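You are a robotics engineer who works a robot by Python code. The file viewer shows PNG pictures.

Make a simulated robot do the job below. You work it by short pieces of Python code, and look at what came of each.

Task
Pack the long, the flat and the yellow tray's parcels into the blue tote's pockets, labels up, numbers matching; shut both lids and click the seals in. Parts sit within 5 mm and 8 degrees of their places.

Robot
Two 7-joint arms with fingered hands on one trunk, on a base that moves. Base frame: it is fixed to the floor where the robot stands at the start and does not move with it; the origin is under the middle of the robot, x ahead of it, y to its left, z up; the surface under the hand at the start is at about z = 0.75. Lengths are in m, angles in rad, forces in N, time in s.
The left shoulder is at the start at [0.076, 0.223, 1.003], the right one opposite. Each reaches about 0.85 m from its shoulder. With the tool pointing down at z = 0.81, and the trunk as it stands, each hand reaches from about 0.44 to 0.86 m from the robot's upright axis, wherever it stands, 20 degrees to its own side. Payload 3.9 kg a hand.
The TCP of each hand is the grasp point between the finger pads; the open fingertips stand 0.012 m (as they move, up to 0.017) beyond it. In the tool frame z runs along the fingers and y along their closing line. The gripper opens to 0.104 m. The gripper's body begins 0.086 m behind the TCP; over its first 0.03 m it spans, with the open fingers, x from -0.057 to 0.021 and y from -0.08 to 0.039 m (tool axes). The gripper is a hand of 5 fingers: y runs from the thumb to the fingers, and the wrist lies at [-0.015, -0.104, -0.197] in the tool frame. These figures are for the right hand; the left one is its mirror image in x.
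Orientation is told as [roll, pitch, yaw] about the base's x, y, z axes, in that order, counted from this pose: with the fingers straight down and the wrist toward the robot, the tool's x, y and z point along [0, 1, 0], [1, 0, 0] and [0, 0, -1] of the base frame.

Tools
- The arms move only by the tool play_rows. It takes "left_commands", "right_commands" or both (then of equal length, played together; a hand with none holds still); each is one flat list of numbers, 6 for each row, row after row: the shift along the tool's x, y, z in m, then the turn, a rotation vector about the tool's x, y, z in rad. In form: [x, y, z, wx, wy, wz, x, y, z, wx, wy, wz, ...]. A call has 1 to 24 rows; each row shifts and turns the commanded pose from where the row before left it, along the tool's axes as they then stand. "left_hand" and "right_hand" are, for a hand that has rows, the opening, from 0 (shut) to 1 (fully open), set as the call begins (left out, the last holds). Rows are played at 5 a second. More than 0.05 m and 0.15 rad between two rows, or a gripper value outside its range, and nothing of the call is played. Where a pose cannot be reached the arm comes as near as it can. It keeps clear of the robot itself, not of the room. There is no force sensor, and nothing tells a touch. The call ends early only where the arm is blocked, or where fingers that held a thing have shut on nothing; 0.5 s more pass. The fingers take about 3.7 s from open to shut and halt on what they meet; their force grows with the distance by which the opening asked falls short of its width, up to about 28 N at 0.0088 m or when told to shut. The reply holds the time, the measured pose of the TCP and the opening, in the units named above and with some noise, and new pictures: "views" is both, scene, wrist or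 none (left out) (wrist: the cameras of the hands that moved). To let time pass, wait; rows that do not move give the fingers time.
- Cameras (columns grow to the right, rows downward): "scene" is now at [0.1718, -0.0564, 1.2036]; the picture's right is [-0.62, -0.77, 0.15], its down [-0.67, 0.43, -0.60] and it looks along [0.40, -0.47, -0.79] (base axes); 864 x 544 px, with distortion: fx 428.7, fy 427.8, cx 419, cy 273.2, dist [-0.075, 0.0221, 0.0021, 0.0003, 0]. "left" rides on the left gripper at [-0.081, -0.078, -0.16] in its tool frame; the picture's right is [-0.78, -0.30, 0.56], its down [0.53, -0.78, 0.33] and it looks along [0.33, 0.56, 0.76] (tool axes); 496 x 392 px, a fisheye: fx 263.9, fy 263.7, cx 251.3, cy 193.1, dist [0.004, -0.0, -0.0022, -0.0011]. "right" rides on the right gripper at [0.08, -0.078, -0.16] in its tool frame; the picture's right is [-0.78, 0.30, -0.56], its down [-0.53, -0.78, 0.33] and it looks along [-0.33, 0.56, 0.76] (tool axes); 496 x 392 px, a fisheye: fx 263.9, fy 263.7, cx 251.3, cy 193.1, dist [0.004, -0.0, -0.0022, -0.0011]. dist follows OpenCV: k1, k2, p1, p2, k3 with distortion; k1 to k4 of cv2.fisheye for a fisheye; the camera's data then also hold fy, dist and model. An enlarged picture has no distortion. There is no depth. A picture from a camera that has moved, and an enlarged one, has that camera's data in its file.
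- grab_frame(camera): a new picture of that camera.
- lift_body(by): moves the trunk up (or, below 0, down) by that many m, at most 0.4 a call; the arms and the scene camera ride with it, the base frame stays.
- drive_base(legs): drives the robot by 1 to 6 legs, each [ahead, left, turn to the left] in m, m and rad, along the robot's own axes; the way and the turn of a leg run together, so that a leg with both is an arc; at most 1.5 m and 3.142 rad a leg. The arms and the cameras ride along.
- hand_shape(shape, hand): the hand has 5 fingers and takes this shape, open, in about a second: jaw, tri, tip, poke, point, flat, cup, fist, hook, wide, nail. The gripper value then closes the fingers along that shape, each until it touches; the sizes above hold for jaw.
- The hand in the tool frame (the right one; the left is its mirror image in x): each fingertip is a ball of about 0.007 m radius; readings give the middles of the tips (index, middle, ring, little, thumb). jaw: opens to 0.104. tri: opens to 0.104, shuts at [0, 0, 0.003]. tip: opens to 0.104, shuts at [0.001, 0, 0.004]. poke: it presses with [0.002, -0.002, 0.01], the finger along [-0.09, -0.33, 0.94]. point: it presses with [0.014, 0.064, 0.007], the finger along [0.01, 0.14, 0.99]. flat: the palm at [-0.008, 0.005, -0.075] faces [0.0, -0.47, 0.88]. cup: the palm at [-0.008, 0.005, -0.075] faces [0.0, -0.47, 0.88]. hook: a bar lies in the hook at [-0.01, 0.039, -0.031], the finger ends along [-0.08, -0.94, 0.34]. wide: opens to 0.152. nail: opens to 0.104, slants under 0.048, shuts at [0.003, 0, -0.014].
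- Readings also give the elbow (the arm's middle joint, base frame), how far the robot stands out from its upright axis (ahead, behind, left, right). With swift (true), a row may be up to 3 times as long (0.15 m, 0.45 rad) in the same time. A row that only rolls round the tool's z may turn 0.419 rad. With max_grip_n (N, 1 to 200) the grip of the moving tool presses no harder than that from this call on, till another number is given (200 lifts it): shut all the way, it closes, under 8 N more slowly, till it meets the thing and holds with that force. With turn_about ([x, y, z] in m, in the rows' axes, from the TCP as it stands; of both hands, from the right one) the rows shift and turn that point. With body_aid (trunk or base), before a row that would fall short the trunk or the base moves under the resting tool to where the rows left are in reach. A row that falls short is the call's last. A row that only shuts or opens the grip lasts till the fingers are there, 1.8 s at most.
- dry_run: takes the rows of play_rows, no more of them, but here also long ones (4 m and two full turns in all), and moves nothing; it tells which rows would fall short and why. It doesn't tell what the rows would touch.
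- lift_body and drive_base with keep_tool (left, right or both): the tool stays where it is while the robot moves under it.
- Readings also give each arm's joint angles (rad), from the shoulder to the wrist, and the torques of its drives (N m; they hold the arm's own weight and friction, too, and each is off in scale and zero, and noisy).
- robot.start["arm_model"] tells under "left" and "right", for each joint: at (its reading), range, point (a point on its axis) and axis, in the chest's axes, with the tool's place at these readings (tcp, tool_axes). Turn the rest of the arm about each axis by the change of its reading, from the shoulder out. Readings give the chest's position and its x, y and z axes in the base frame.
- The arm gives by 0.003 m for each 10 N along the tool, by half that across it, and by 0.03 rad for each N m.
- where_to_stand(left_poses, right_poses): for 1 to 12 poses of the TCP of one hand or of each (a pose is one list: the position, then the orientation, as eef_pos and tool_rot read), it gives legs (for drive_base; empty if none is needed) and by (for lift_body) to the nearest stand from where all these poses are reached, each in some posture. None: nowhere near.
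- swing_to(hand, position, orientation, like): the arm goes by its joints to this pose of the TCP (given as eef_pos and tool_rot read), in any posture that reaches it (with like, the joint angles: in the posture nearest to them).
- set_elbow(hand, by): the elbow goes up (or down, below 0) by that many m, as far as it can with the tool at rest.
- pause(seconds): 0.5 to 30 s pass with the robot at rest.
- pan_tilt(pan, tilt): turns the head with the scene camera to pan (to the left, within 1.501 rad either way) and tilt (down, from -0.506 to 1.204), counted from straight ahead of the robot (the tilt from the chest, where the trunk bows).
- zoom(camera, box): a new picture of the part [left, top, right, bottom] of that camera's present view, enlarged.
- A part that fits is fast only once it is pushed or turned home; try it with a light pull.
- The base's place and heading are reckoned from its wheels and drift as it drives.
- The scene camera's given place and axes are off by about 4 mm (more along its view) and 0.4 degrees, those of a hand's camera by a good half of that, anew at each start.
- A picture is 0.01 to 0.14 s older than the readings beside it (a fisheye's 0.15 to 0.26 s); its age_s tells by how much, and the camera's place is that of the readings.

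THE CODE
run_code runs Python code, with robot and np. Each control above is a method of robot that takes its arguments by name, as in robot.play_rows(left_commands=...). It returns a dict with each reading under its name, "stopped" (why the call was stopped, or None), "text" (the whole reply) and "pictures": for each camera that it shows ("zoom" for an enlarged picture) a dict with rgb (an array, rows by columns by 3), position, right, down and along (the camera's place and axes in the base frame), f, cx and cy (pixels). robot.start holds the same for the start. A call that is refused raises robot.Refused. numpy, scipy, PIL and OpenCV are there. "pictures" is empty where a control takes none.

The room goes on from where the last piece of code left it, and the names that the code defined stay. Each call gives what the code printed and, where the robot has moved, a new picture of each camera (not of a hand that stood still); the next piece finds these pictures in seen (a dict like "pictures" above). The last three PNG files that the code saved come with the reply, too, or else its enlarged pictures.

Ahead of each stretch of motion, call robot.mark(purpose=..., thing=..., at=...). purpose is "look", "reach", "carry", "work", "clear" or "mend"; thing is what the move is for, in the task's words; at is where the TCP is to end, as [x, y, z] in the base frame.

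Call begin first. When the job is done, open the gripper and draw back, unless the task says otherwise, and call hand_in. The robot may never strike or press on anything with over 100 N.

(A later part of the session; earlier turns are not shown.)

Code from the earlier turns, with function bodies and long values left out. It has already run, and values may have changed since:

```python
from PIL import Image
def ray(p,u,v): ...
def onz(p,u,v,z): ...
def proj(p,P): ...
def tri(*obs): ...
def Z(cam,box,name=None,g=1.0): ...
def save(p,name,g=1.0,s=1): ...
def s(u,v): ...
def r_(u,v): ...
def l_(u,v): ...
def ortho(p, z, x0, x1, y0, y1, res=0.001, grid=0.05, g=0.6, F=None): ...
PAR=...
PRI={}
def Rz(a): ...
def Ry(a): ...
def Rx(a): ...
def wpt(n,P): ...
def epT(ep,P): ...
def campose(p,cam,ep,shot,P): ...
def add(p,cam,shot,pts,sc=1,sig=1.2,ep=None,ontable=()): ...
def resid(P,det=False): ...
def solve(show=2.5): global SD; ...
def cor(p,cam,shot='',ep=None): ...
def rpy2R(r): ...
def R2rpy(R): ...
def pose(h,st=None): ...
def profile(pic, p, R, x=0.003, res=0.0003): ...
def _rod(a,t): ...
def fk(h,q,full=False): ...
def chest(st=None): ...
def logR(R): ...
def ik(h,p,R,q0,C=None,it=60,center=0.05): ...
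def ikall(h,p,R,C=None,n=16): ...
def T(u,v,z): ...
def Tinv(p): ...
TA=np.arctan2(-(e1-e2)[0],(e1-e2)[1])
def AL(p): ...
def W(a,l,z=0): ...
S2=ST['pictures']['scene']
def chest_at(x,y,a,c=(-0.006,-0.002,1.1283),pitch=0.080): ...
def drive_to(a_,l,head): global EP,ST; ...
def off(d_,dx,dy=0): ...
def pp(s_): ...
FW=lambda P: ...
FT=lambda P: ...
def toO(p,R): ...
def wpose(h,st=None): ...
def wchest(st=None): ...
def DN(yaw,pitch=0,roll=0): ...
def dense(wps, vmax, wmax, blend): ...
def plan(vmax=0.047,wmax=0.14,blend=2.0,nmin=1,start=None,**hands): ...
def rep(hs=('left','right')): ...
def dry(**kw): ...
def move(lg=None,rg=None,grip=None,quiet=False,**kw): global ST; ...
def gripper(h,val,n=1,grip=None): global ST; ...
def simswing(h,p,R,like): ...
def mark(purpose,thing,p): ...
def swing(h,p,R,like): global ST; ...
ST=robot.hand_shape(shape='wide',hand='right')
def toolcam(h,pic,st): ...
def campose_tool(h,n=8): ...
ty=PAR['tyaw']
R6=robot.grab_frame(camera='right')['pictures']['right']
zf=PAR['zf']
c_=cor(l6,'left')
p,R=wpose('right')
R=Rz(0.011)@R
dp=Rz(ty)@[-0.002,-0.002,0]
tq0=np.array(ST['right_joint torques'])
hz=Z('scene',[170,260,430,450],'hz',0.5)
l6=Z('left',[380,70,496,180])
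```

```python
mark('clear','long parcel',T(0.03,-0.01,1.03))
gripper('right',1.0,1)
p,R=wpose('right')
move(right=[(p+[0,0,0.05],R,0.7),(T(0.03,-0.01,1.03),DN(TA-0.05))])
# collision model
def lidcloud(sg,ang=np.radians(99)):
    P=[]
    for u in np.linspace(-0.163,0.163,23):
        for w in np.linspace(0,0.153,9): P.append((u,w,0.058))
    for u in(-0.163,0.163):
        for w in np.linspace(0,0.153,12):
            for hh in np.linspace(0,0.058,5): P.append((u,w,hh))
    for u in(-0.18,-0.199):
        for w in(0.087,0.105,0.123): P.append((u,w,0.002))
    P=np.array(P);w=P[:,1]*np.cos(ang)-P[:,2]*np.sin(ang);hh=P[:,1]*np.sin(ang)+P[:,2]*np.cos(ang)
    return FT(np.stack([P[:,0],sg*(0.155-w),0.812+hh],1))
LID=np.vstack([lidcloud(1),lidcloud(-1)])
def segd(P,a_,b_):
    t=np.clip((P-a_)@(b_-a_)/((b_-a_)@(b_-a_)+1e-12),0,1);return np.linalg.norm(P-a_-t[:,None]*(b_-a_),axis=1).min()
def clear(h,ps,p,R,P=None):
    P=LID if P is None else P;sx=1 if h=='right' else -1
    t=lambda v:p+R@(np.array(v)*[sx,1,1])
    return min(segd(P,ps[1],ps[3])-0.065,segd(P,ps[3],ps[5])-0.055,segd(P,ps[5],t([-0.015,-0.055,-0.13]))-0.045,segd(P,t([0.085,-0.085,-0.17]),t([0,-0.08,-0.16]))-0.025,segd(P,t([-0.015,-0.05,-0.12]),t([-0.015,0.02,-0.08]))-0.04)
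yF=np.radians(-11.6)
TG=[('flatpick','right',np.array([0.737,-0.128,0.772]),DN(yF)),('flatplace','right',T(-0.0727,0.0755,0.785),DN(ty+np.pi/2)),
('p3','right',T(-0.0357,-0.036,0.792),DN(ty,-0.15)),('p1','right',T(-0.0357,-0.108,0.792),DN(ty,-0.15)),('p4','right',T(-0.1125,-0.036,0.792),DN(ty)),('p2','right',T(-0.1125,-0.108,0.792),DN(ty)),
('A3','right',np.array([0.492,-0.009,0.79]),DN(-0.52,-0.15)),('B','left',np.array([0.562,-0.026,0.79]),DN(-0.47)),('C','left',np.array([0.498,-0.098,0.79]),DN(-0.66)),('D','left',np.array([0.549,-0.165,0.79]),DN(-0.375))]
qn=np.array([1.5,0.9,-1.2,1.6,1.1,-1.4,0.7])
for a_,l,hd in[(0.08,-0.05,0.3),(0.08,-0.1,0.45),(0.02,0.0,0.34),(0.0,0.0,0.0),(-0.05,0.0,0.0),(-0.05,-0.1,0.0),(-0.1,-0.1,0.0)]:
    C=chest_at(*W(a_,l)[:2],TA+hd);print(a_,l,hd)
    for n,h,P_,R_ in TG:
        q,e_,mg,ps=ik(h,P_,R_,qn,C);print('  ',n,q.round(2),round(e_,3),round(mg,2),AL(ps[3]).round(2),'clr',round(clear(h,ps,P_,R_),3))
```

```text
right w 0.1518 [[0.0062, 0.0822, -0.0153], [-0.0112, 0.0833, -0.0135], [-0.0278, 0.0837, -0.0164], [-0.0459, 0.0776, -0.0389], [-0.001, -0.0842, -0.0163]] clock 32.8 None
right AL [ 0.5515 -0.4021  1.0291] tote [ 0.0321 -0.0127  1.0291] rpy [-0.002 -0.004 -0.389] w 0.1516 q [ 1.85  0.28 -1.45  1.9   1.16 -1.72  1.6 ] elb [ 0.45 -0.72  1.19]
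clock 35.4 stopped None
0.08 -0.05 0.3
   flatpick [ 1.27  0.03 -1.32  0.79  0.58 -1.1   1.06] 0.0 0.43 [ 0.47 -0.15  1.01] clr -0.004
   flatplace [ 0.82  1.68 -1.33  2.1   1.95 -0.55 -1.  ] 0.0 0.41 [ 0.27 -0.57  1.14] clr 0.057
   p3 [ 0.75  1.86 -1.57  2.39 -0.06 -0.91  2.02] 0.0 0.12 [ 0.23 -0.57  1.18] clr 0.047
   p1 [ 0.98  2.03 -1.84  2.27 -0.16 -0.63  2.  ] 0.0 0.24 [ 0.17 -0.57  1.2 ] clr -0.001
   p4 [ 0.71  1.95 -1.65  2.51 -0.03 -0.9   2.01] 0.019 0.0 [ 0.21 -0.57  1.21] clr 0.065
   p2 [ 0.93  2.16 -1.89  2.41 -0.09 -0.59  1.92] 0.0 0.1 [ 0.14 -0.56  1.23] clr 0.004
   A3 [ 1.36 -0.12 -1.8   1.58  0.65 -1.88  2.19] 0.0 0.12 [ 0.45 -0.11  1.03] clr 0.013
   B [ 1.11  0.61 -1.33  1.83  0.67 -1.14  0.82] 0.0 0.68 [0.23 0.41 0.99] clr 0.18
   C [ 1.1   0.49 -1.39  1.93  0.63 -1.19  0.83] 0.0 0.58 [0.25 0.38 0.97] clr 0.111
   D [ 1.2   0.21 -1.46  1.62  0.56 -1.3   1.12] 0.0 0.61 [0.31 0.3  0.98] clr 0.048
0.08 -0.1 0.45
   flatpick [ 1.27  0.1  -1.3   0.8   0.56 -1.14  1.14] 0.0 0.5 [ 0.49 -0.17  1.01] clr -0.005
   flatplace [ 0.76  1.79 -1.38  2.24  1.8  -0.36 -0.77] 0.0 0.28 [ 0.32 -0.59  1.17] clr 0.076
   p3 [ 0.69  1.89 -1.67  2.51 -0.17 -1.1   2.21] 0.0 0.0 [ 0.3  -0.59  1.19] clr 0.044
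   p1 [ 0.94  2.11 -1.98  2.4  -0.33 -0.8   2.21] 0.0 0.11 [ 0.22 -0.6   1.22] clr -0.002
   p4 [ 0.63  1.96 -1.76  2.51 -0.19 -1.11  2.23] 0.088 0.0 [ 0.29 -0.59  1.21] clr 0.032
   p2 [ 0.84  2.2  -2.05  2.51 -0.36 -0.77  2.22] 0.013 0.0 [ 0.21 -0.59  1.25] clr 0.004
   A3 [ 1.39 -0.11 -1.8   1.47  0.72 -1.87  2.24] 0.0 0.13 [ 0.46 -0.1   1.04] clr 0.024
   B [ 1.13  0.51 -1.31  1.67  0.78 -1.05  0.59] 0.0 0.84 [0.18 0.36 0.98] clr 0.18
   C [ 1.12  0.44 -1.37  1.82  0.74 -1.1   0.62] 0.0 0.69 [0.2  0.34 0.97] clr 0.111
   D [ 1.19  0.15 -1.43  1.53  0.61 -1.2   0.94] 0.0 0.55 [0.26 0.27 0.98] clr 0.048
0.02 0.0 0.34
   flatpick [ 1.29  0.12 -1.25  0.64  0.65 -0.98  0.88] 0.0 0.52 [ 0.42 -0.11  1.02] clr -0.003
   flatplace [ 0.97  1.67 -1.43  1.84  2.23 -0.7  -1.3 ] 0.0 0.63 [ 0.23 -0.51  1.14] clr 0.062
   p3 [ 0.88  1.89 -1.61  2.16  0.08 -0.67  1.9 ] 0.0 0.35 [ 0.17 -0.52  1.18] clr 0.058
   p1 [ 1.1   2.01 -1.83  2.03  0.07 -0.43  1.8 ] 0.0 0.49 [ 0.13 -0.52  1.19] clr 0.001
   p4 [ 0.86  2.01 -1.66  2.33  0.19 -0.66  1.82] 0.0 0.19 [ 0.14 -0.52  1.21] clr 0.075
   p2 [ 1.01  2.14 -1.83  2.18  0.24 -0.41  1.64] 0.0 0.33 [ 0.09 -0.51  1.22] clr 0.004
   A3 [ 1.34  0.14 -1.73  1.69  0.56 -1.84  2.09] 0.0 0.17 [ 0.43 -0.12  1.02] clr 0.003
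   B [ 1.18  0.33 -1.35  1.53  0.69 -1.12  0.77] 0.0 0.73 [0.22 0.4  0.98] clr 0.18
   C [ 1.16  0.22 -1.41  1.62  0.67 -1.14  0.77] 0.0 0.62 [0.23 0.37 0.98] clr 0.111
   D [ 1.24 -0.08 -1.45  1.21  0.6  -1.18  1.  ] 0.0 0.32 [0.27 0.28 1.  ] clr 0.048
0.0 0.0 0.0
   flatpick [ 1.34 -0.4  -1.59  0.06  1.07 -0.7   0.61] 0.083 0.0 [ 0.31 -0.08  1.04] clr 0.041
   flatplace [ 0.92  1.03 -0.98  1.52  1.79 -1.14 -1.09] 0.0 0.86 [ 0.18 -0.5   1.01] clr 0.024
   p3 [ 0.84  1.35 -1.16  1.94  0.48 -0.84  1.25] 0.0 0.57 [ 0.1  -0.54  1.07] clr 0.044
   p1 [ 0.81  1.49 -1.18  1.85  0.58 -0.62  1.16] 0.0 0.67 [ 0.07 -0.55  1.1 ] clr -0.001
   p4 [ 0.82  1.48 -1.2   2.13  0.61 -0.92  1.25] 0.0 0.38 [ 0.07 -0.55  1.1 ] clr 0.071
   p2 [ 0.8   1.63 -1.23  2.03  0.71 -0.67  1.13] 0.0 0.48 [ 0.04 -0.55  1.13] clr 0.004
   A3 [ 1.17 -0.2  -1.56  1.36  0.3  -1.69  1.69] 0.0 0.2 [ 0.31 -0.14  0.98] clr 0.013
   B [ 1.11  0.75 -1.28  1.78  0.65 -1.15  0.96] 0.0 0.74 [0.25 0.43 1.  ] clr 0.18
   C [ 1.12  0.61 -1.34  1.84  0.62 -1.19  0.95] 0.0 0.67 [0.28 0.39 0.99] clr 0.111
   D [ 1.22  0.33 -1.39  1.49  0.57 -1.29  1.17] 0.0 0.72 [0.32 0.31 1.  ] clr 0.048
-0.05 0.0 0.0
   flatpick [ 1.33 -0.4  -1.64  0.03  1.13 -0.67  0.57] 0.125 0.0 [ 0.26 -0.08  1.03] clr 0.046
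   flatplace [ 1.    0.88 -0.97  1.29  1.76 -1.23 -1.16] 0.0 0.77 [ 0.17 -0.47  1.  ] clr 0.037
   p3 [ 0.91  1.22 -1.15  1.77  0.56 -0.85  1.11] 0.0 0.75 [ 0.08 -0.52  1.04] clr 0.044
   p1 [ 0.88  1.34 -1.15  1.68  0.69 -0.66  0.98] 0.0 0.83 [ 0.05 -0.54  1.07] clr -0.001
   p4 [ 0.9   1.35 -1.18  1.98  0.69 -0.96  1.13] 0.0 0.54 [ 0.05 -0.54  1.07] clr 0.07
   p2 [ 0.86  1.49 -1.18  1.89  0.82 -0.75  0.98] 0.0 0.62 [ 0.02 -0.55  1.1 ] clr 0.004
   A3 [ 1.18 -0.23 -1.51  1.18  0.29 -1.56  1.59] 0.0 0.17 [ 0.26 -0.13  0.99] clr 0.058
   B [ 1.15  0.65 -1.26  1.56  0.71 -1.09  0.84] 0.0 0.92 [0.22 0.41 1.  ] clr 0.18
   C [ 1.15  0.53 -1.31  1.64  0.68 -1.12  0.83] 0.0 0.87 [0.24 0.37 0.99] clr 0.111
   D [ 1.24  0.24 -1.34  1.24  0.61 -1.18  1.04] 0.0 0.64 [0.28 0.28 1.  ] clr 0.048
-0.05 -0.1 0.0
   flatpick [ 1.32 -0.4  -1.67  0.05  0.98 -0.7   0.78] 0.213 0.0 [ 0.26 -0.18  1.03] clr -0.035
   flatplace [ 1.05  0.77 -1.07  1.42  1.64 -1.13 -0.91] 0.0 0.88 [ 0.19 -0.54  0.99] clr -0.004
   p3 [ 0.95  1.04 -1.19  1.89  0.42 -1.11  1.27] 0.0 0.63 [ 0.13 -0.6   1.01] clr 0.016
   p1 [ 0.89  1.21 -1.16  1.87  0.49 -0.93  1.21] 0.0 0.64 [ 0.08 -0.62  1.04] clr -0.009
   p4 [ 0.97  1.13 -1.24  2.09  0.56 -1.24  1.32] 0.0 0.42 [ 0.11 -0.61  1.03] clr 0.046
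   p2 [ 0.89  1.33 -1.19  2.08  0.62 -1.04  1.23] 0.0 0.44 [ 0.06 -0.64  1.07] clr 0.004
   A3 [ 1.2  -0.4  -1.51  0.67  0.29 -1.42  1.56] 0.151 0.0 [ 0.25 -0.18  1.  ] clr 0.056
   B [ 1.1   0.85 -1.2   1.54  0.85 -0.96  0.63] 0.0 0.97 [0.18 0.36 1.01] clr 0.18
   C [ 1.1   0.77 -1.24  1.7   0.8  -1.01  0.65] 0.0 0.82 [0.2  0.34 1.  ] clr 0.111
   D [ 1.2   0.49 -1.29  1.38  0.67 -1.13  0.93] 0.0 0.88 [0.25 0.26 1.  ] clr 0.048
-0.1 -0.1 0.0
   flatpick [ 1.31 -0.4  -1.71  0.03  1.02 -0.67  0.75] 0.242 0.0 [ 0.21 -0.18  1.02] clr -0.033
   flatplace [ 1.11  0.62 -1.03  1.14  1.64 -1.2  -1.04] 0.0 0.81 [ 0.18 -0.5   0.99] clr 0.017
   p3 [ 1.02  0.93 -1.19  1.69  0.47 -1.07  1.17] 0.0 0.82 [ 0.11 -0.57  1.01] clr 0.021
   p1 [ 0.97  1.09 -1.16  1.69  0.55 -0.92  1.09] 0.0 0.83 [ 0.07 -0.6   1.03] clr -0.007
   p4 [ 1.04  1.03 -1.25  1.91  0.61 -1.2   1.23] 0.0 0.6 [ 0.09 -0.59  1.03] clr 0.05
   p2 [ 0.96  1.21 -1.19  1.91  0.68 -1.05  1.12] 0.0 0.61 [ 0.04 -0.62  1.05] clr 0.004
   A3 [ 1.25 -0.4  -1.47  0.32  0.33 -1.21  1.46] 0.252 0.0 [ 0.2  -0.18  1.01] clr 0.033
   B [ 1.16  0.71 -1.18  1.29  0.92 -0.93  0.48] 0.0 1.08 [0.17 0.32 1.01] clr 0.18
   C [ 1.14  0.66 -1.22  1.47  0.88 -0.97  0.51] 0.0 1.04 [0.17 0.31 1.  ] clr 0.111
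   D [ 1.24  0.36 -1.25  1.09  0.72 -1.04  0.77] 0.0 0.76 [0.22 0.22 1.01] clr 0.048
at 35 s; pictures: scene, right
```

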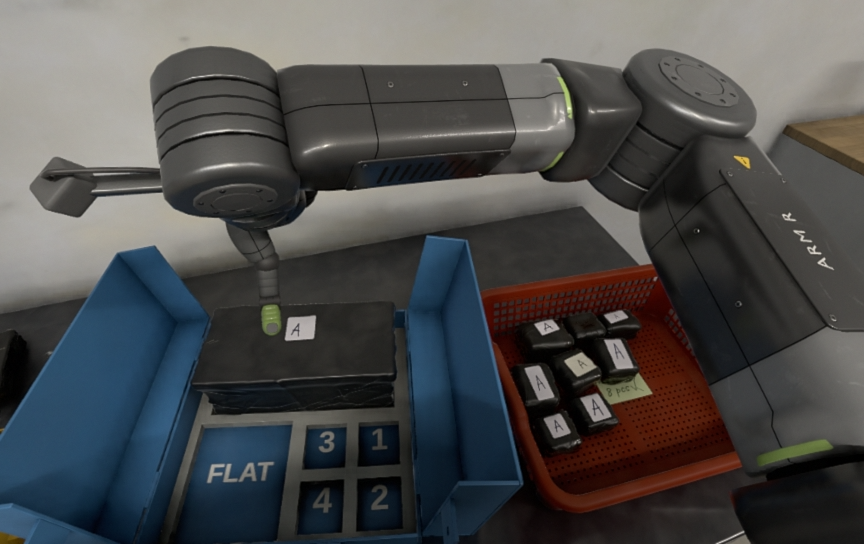

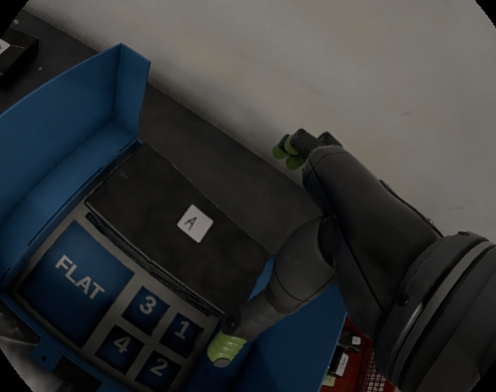

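```python
sh=onz(cor(S2,'scene','',0),105,340,0);print('shelf foot',sh)
assert sh[1]>0.72
mark('reach','flat parcel',np.array([0.737,-0.125,0.775]))
robot.pan_tilt(pan=-0.5,tilt=0.8)
drive_to(0.015,0.025,TA+0.33)
rep()
g7=Z('scene',[560,230,830,440],'g7',0.6)
t7=Z('scene',[90,120,420,350],'t7',0.55)
```

```text
shelf foot [0.296  0.7756 0.    ]
stopped None [0.0237, 0.0132, -0.009]
left AL [0.3051 0.517  1.0604] tote [-0.4206  0.8243  1.0604] rpy [-0.002  0.001 -0.205] w 0.1036 q [ 1.6   1.44 -1.06  2.01  1.52 -1.39  0.39] elb [-0.07  0.57  1.13]
right AL [0.439  0.19   1.0289] tote [-0.2146  0.5372  1.0289] rpy [ 0.    -0.003 -0.061] w 0.1516 q [ 1.85  0.28 -1.45  1.9   1.15 -1.72  1.6 ] elb [ 0.44 -0.15  1.19]
clock 39.7 stopped None
at 40 s; pictures: scene, right, left, g7.png, t7.png
```

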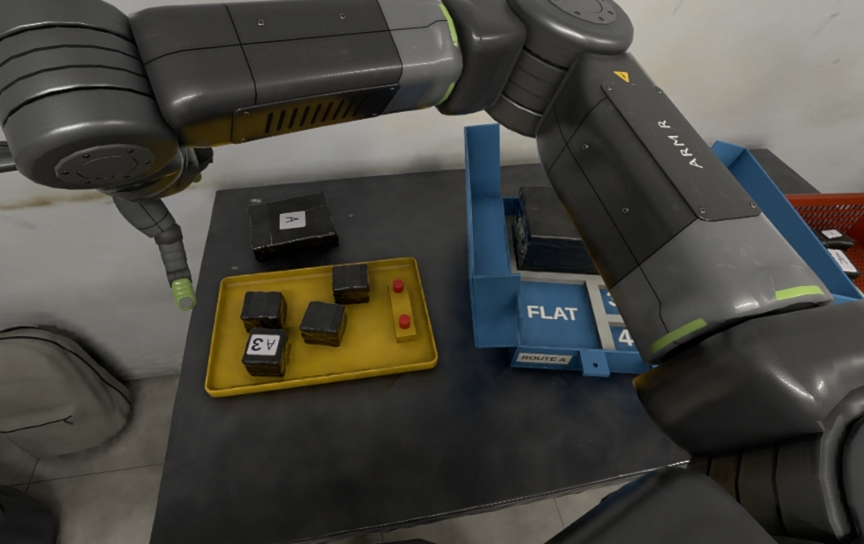

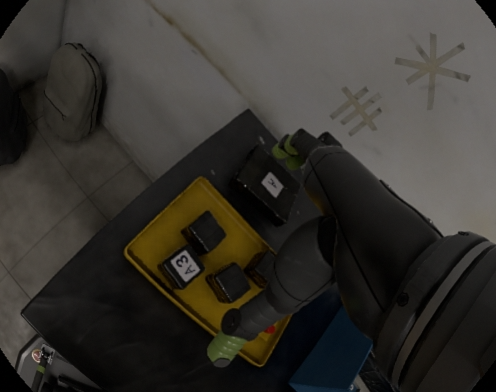

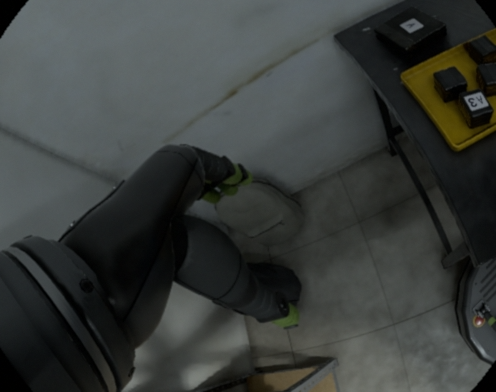

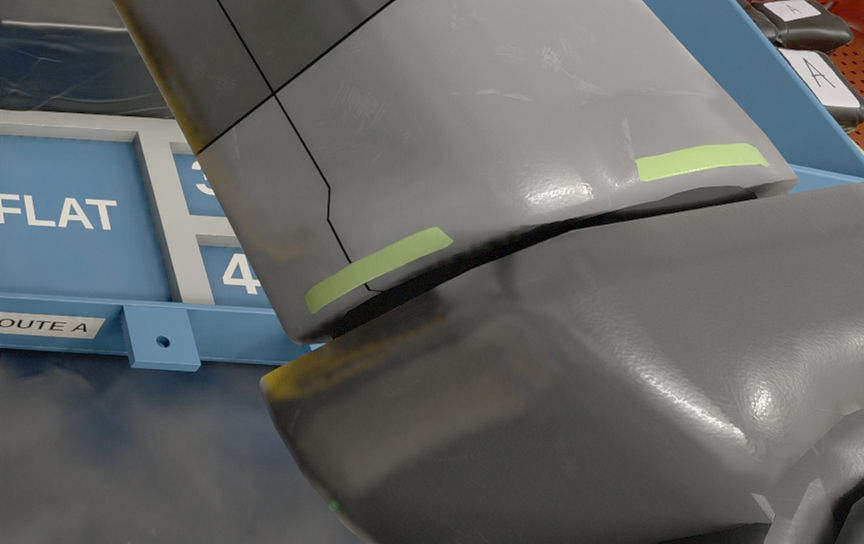

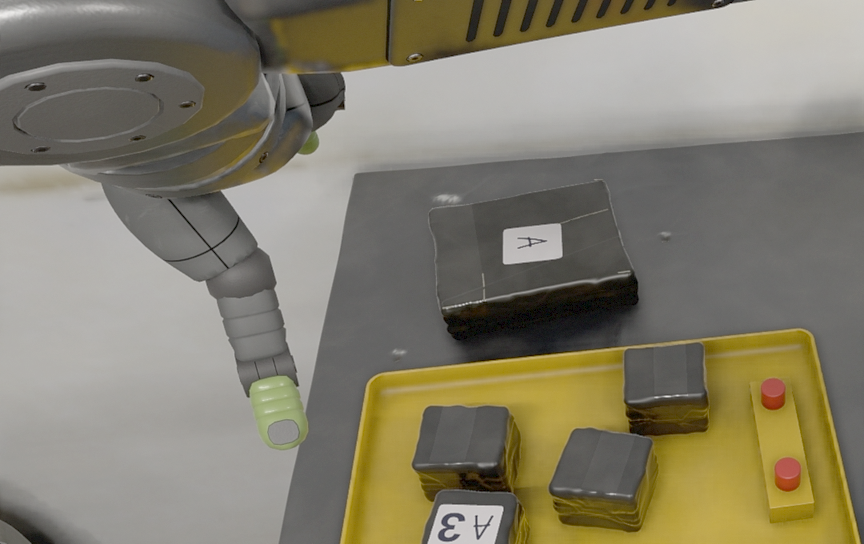

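```python
t7b=Z('scene',[215,255,435,385],'t7b',0.55)
r7=Z('right',[150,140,305,300]);save(r7,'r7',0.5,2)
l7=Z('left',[370,0,496,135]);save(l7,'l7',0.5,2)
```

```text
at 40 s; pictures: t7b.png, r7.png, l7.png
```

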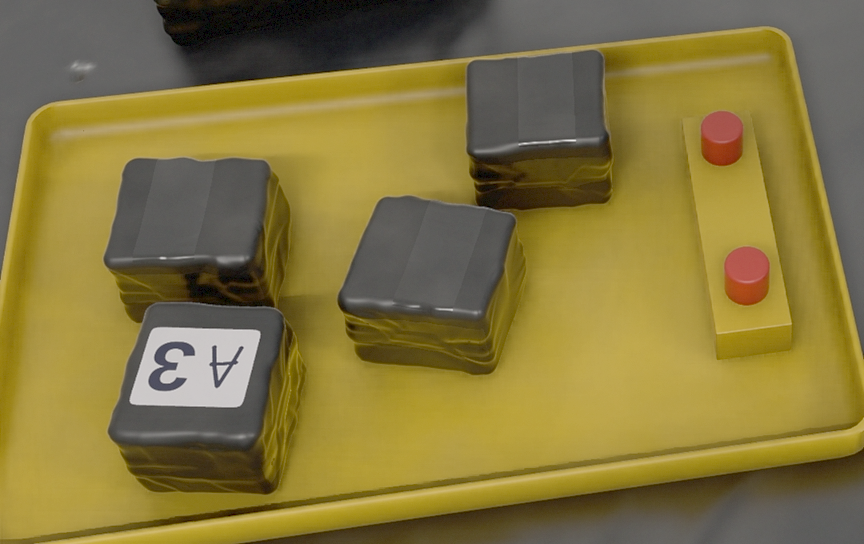

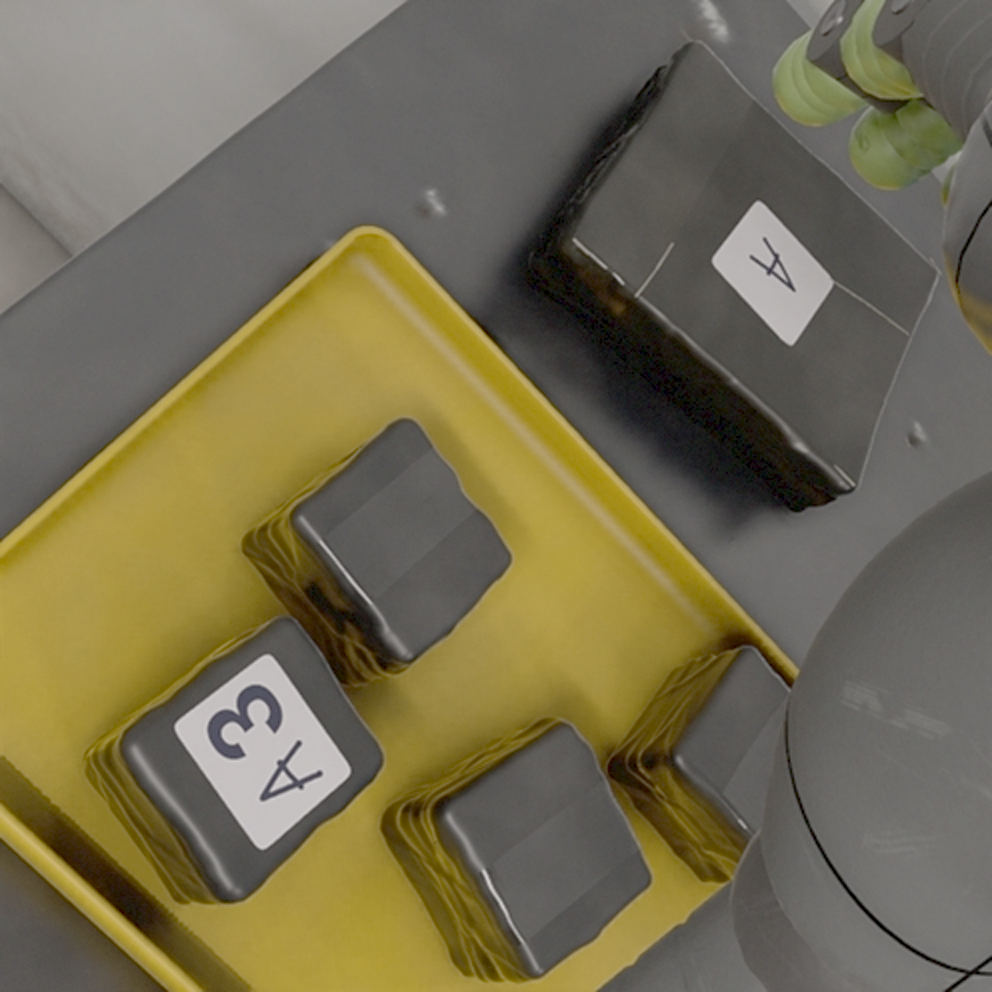

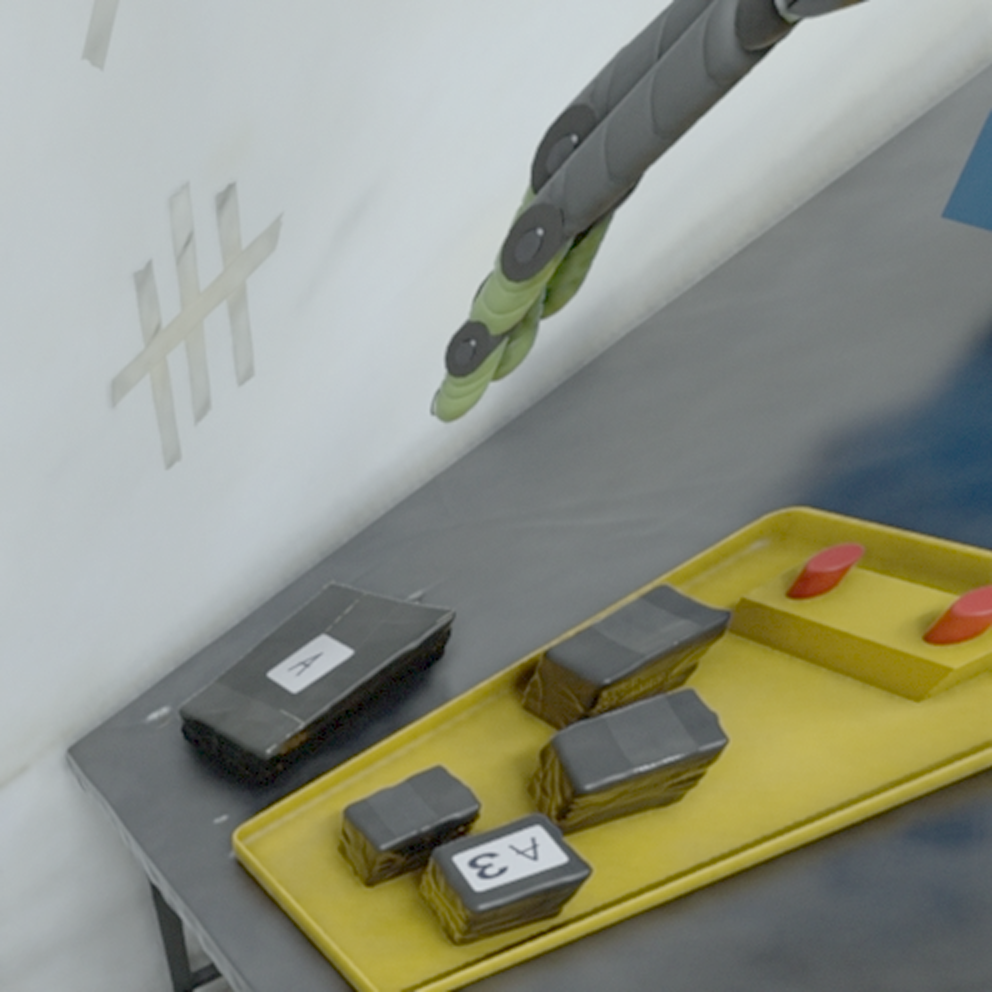

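```python
add(g7,'scene',7,dict(flatBR=(139,131),p3BL=(169,141),p3FL=(190,217),p4BL=(195,234),holeL=(163,342),tabLFL=(134,362),tabLFR=(201,364)))
add(t7,'scene',7,dict(spot1=(665,236),spot2=(398,353),tcorner=(355,173),flatlabel=(533,243)))
add(t7b,'scene',7,dict(seal1=(721,124),seal2=(747,262),hBL=(683,119),hFL=(718,333),hFR=(792,324),A3a=(150,326),A3b=(262,330),A3c=(243,408),A3d=(128,405),A3tip=(218,388)))
add(r7,'right',7,dict(spot1=(917,436),spot2=(430,204),flatlabel=(772,273),A3a=(269,652),A3b=(354,773),A3c=(264,853),A3d=(173,727),A3tip=(260,799)),2,0.9)
add(l7,'left',7,dict(tcorner=(68,753),flatlabel=(311,664),A3a=(451,857),A3b=(537,824),A3c=(571,858),A3d=(477,894),seal1=(834,559),hBL=(742,598),hFL=(952,669)),2,0.9)
import re
def loosen():
    for k in PRI:
        if re.match(r'(scene|left|right)\d+_t',k): PRI[k]=(0,0.001)
        if re.match(r'(scene|left|right)\d+_r',k): PRI[k]=(0,0.002)
loosen();solve()
pp('tx ty tyaw zf zr zt ztab e1_x e1_y e1_a e2_x e2_y e2_a flatlabel_x flatlabel_y flatlabel_z A3a_x A3a_y A3a_z seal1_z')
cF=np.array([0.7374+PAR['flatlabel_x']-0.7348,-0.1282+PAR['flatlabel_y']+0.1303,0])
gF=cF+Rz(yF)@[0,0.005,0]
dry(right=[(gF+[0,0,0.84],DN(yF))])
q,e_,mg,ps=ik('right',gF+[0,0,0.772],DN(yF),ST['right_joint angles'],wchest(),center=0.0);print(q,e_,AL(ps[3]),clear('right',ps,gF+[0,0,0.772],DN(yF)))
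```

```text
rms mm 0.72 []
scene [ 4.0209  2.382   6.2281  3.0612 -2.3024  8.0202]
left [-1.059   0.217  -1.7821 -2.2436  1.7989  0.7403]
right [ 0.335   0.6269 -4.7949  0.6253  1.4142  0.1653]
{'tx': 0.3665, 'ty': -0.5344, 'tyaw': -0.572, 'zf': 0.7696, 'zr': 0.8113, 'zt': 0.8119, 'ztab': 0.751, 'e1_x': 0.0017, 'e1_y': 0.0094, 'e1_a': -0.0017, 'e2_x': 0.0002, 'e2_y': -0.0003, 'e2_a': -0.0052, 'flatlabel_x': 0.7318, 'flatlabel_y': -0.1306, 'flatlabel_z': 0.7891, 'A3a_x': 0.5157, 'A3a_y': 0.0008, 'A3a_z': 0.801, 'seal1_z': 0.7907}
rows 10 every row is in reach
right fingertips at the last pose, as now bent (base frame): [[0.817, -0.128, 0.855], [0.815, -0.145, 0.854], [0.813, -0.161, 0.858], [0.803, -0.178, 0.879], [0.653, -0.101, 0.857]]
[ 1.4067  0.1702 -1.6444  0.6963  0.9558 -0.8804  0.9933] 4.847302891456678e-16 [ 0.4291 -0.1113  1.0478] 0.02900047183744016
at 40 s; pictures: scene
```

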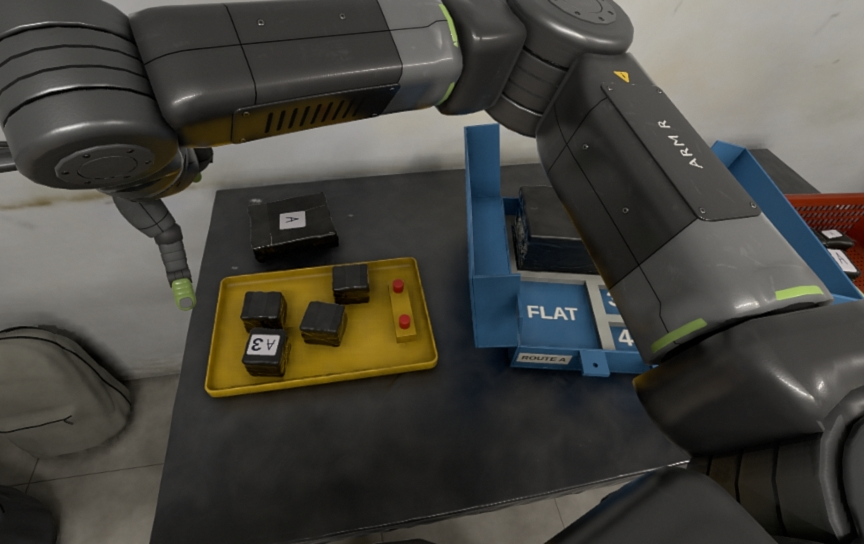

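```python
move(right=[(gF+[-0.01,0,0.86],DN(yF)),(gF+[0,0,0.81],DN(yF),0.8)])
r8=Z('right',[110,120,340,360])
s8=Z('scene',[220,160,370,280])
Image.fromarray(np.hstack([ortho(cor(p_,c_),0.789,0.64,0.84,-0.24,-0.02,0.00033,0.02,0.5) for p_,c_ in((s8,'scene'),(r8,'right'))])).save('o.png')
print(wpose('right')[0],gF)
def clr(h):
    p,R=wpose(h);c,Rc=wchest();ps=fk(h,np.array(ST[h+'_joint angles']),True)[3]@Rc.T+c;return clear(h,ps,p,R)
print(clr('right'))
```

```text
right AL [0.7355 0.1305 0.8104] tote [0.0878 0.5483 0.8104] rpy [-0.005 -0.002 -0.199] w 0.1516 q [ 1.46  0.22 -1.61  0.8   0.95 -0.97  1.  ] elb [ 0.44 -0.12  1.06]
clock 43.0 stopped None
[ 0.7372 -0.1209  0.8104] [ 0.7354 -0.1236  0.    ]
0.046231113608526025
at 43 s; pictures: scene, right, o.png
```

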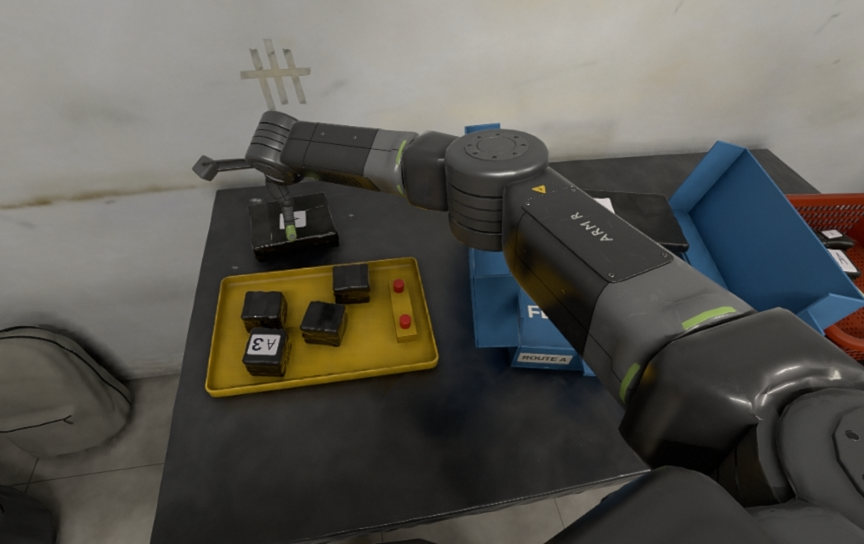

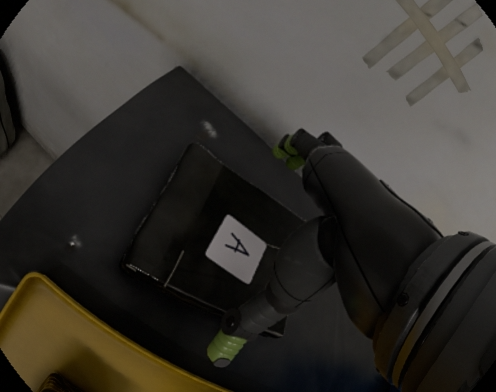

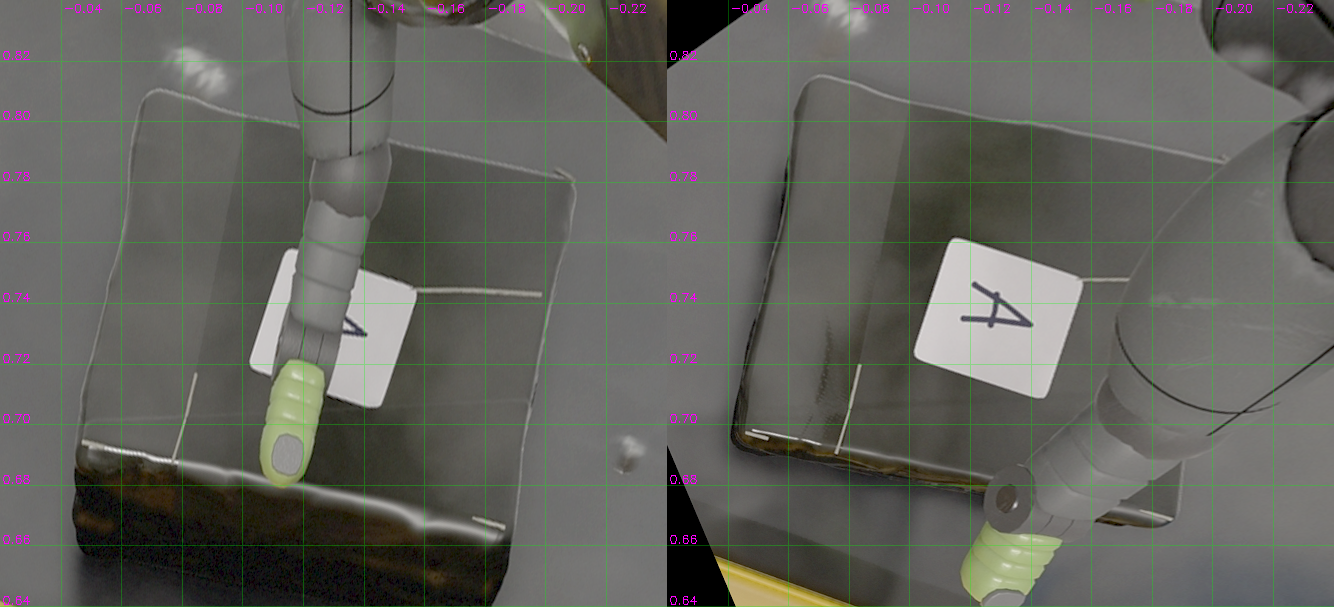

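```python
gF=np.array([0.7385,-0.1275,0])+Rz(yF)@[0,0.005,0]
move(right=[(gF+[0,0,0.7735],DN(yF),0.4)],blend=1.0)
gripper('right',0.65,2)
pg,Rg_=wpose('right');print(pg,R2rpy(Rg_),clr('right'))
rg=Z('right',[90,110,330,360])
mark('carry','flat parcel',T(-0.0727,0.07,0.782))
move(right=[(pg+[-0.003,0,0.05],Rg_,0.45)],blend=1.4)
r8=Z('right',[90,110,330,360])
save(np.hstack([rg['rgb'],r8['rgb']]),'o',0.5,1.5)
print(ST['right_fingertips'])
l8=Z('left',[360,-0,470,80]);save(l8,'l8',0.5,2)
```

```text
right AL [0.736  0.1293 0.7735] tote [0.0886 0.5472 0.7735] rpy [ 0.006  0.006 -0.207] w 0.1516 q [ 1.4   0.17 -1.6   0.69  0.94 -0.9   0.98] elb [ 0.43 -0.11  1.05]
clock 44.1 stopped None
right w 0.1165 [[0.0054, 0.0667, -0.001], [-0.0108, 0.0646, 0.0016], [-0.0275, 0.0658, -0.0041], [-0.0429, 0.0548, -0.0186], [0.0008, -0.0697, -0.0038]] clock 45.6 None
[ 0.737  -0.1219  0.7759] [ 0.006  -0.003  -0.2062] 0.02726059764503372
right AL [0.7349 0.1295 0.8243] tote [0.0874 0.5472 0.8243] rpy [ 0.005  0.001 -0.206] w 0.1133 q [ 1.49  0.23 -1.61  0.83  0.96 -1.    1.01] elb [ 0.44 -0.13  1.07]
clock 46.9 stopped None
[[0.0054, 0.0667, -0.001], [-0.0115, 0.0661, 0.0015], [-0.0275, 0.0658, -0.0041], [-0.0429, 0.0548, -0.0186], [0.0008, -0.0673, -0.0019]]
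at 47 s; pictures: scene, right, o.png, l8.png
```

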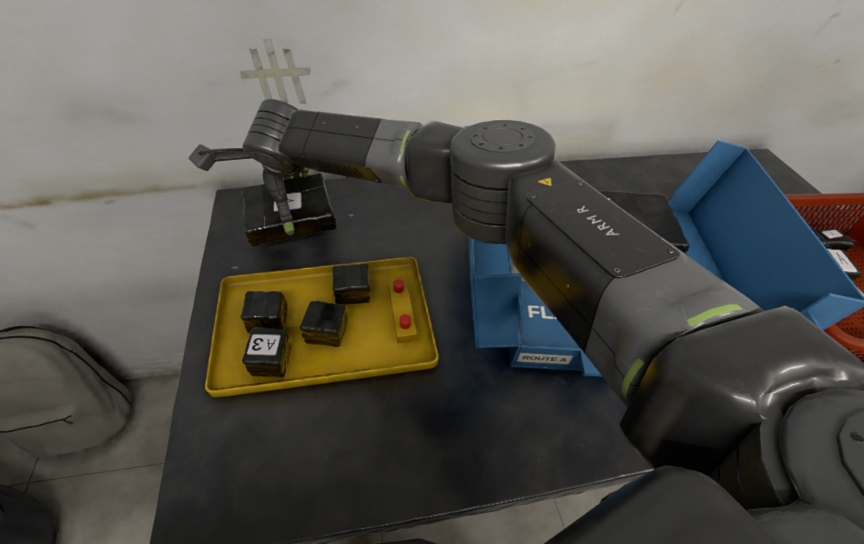

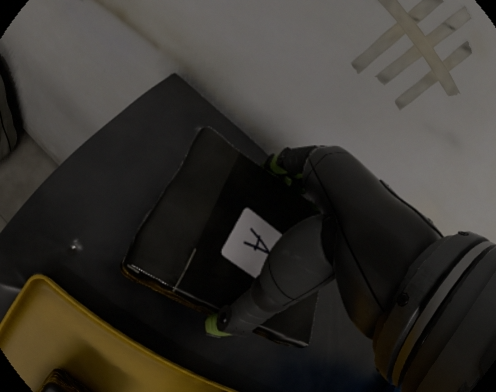

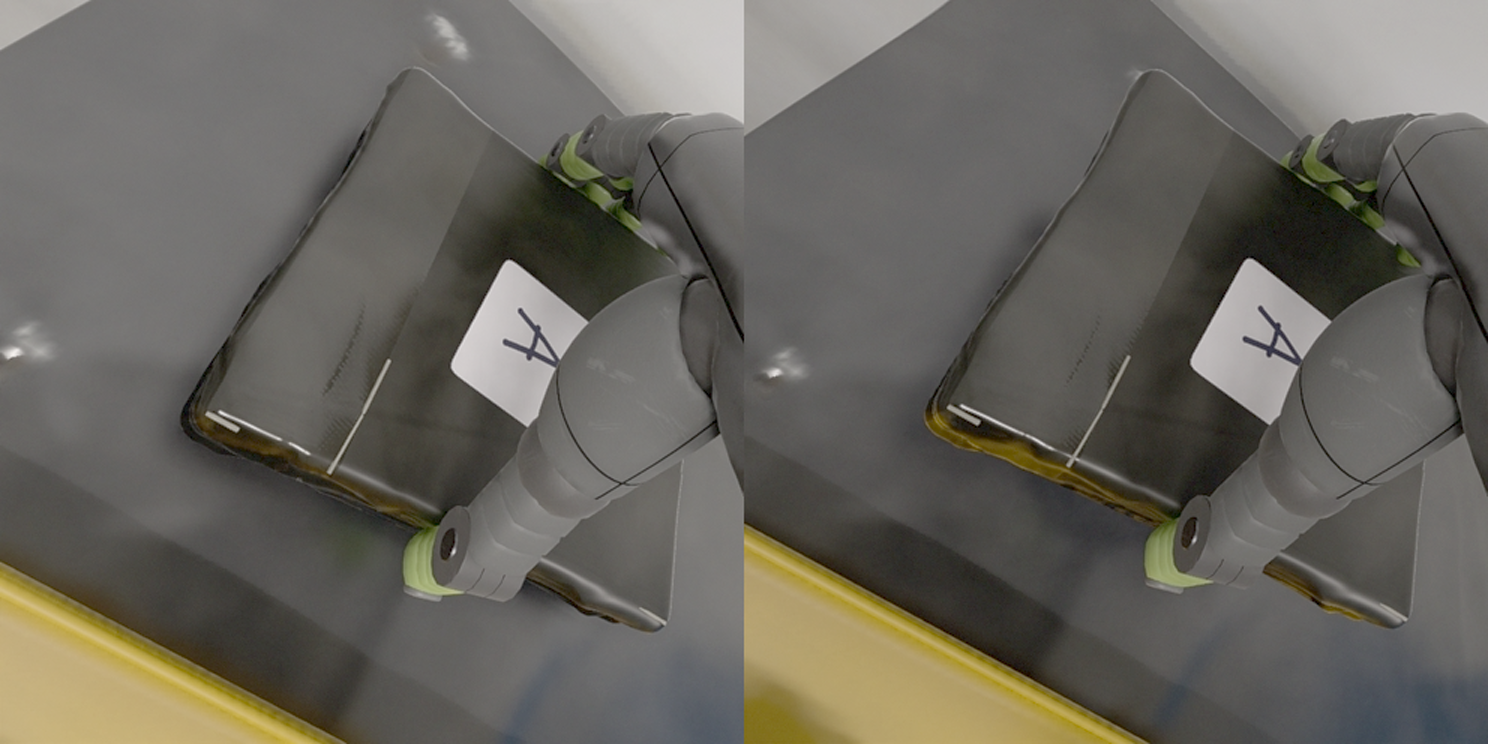

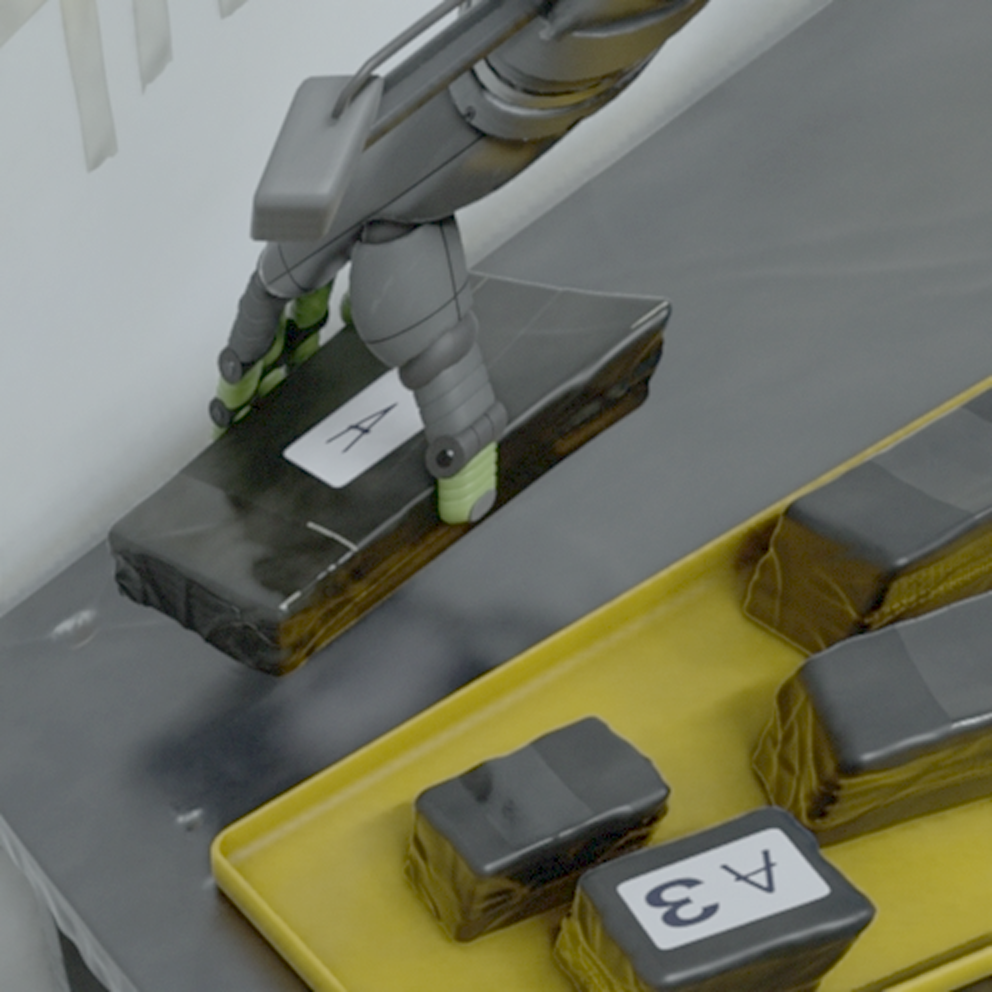

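```python
def sim(center=0.0,every=3,q0=None,P=None,**kw):
    pl=plan(**kw);worst=1
    for h,(rows,Ps,Rs) in pl.items():
        q=np.array((q0 or {}).get(h,ST[h+'_joint angles']))
        for i,(p,R) in enumerate(zip(Ps,Rs)):
            q,e_,mg,ps=ik(h,p,R,q,wchest(),12,center);c_=clear(h,ps,p,R,P);worst=min(worst,c_)
            if every and(i%every==0 or i==len(Ps)-1): print(h,i,Tinv(p).round(3),q.round(2),round(e_,3),'mg',round(mg,2),AL(ps[3]).round(2),'clr',round(c_,3))
    return worst
RF=DN(ty+np.pi/2)
wp=[(gF+[-0.07,-0.02,1.0],DN(yF+0.25)),(T(-0.02,0.33,1.045),DN(yF+0.6)),(T(-0.075,0.055,1.045),DN(ty+1.42)),(T(-0.0777,0.06,0.85),RF)]
w_=sim(right=wp,vmax=0.042);dry(right=wp,vmax=0.042)
assert w_>0.02
move(right=wp,vmax=0.042)
print(clr('right'),ST['right_fingertips'])
r8=Z('right',[60,60,400,392]);save(r8,'r8',0.5,2)
s8=Z('scene',[470,220,700,400],'s8',0.55)
```

```text
right 0 [0.087 0.547 0.824] [ 1.48  0.22 -1.6   0.81  0.97 -0.99  1.  ] 0.0 mg 0.62 [ 0.44 -0.13  1.07] clr 0.053
right 3 [0.069 0.525 0.897] [ 1.59  0.39 -1.57  1.11  1.03 -1.1   0.95] 0.0 mg 0.79 [ 0.45 -0.18  1.11] clr 0.084
right 6 [0.038 0.48  0.999] [ 1.74  0.59 -1.5   1.4   1.18 -1.22  0.78] 0.0 mg 0.78 [ 0.44 -0.24  1.15] clr 0.133
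right 9 [-0.003  0.374  1.033] [ 1.78  0.95 -1.42  1.75  1.38 -1.24  0.53] 0.0 mg 0.76 [ 0.39 -0.35  1.16] clr 0.173
right 12 [-0.034  0.258  1.045] [ 1.78  1.3  -1.34  1.93  1.65 -1.24  0.13] 0.0 mg 0.58 [ 0.32 -0.44  1.15] clr 0.134
right 15 [-0.058  0.14   1.045] [ 1.77  1.62 -1.31  1.93  1.95 -1.33 -0.38] 0.0 mg 0.58 [ 0.22 -0.49  1.13] clr 0.135
right 18 [-0.075  0.056  1.009] [ 1.74  1.82 -1.39  1.87  2.1  -1.39 -0.82] 0.0 mg 0.62 [ 0.16 -0.5   1.13] clr 0.152
right 21 [-0.077  0.059  0.888] [ 1.63  1.82 -1.7   1.87  2.11 -1.09 -1.12] 0.0 mg 0.65 [ 0.16 -0.5   1.13] clr 0.101
right 23 [-0.078  0.06   0.85 ] [ 1.6   1.79 -1.79  1.83  2.14 -1.   -1.22] 0.0 mg 0.68 [ 0.17 -0.5   1.13] clr 0.082
rows 23 every row is in reach
right fingertips at the last pose, as now bent (base frame): [[0.366, -0.382, 0.85], [0.38, -0.392, 0.848], [0.393, -0.4, 0.852], [0.401, -0.418, 0.867], [0.298, -0.498, 0.851]]
right AL [ 0.4617 -0.3069  0.8493] tote [-0.0772  0.0593  0.8493] rpy [0.003 0.002 1.002] w 0.112 q [ 1.62  1.78 -1.79  1.84  2.13 -1.01 -1.2 ] elb [ 0.18 -0.5   1.12]
clock 52.5 stopped None
0.08106463722912677 [[0.0059, 0.0658, -0.0007], [-0.0105, 0.0643, 0.0017], [-0.0285, 0.0658, -0.0024], [-0.0429, 0.0548, -0.0186], [0.0, -0.0677, -0.0019]]
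at 53 s; pictures: scene, right, r8.png, s8.png
```

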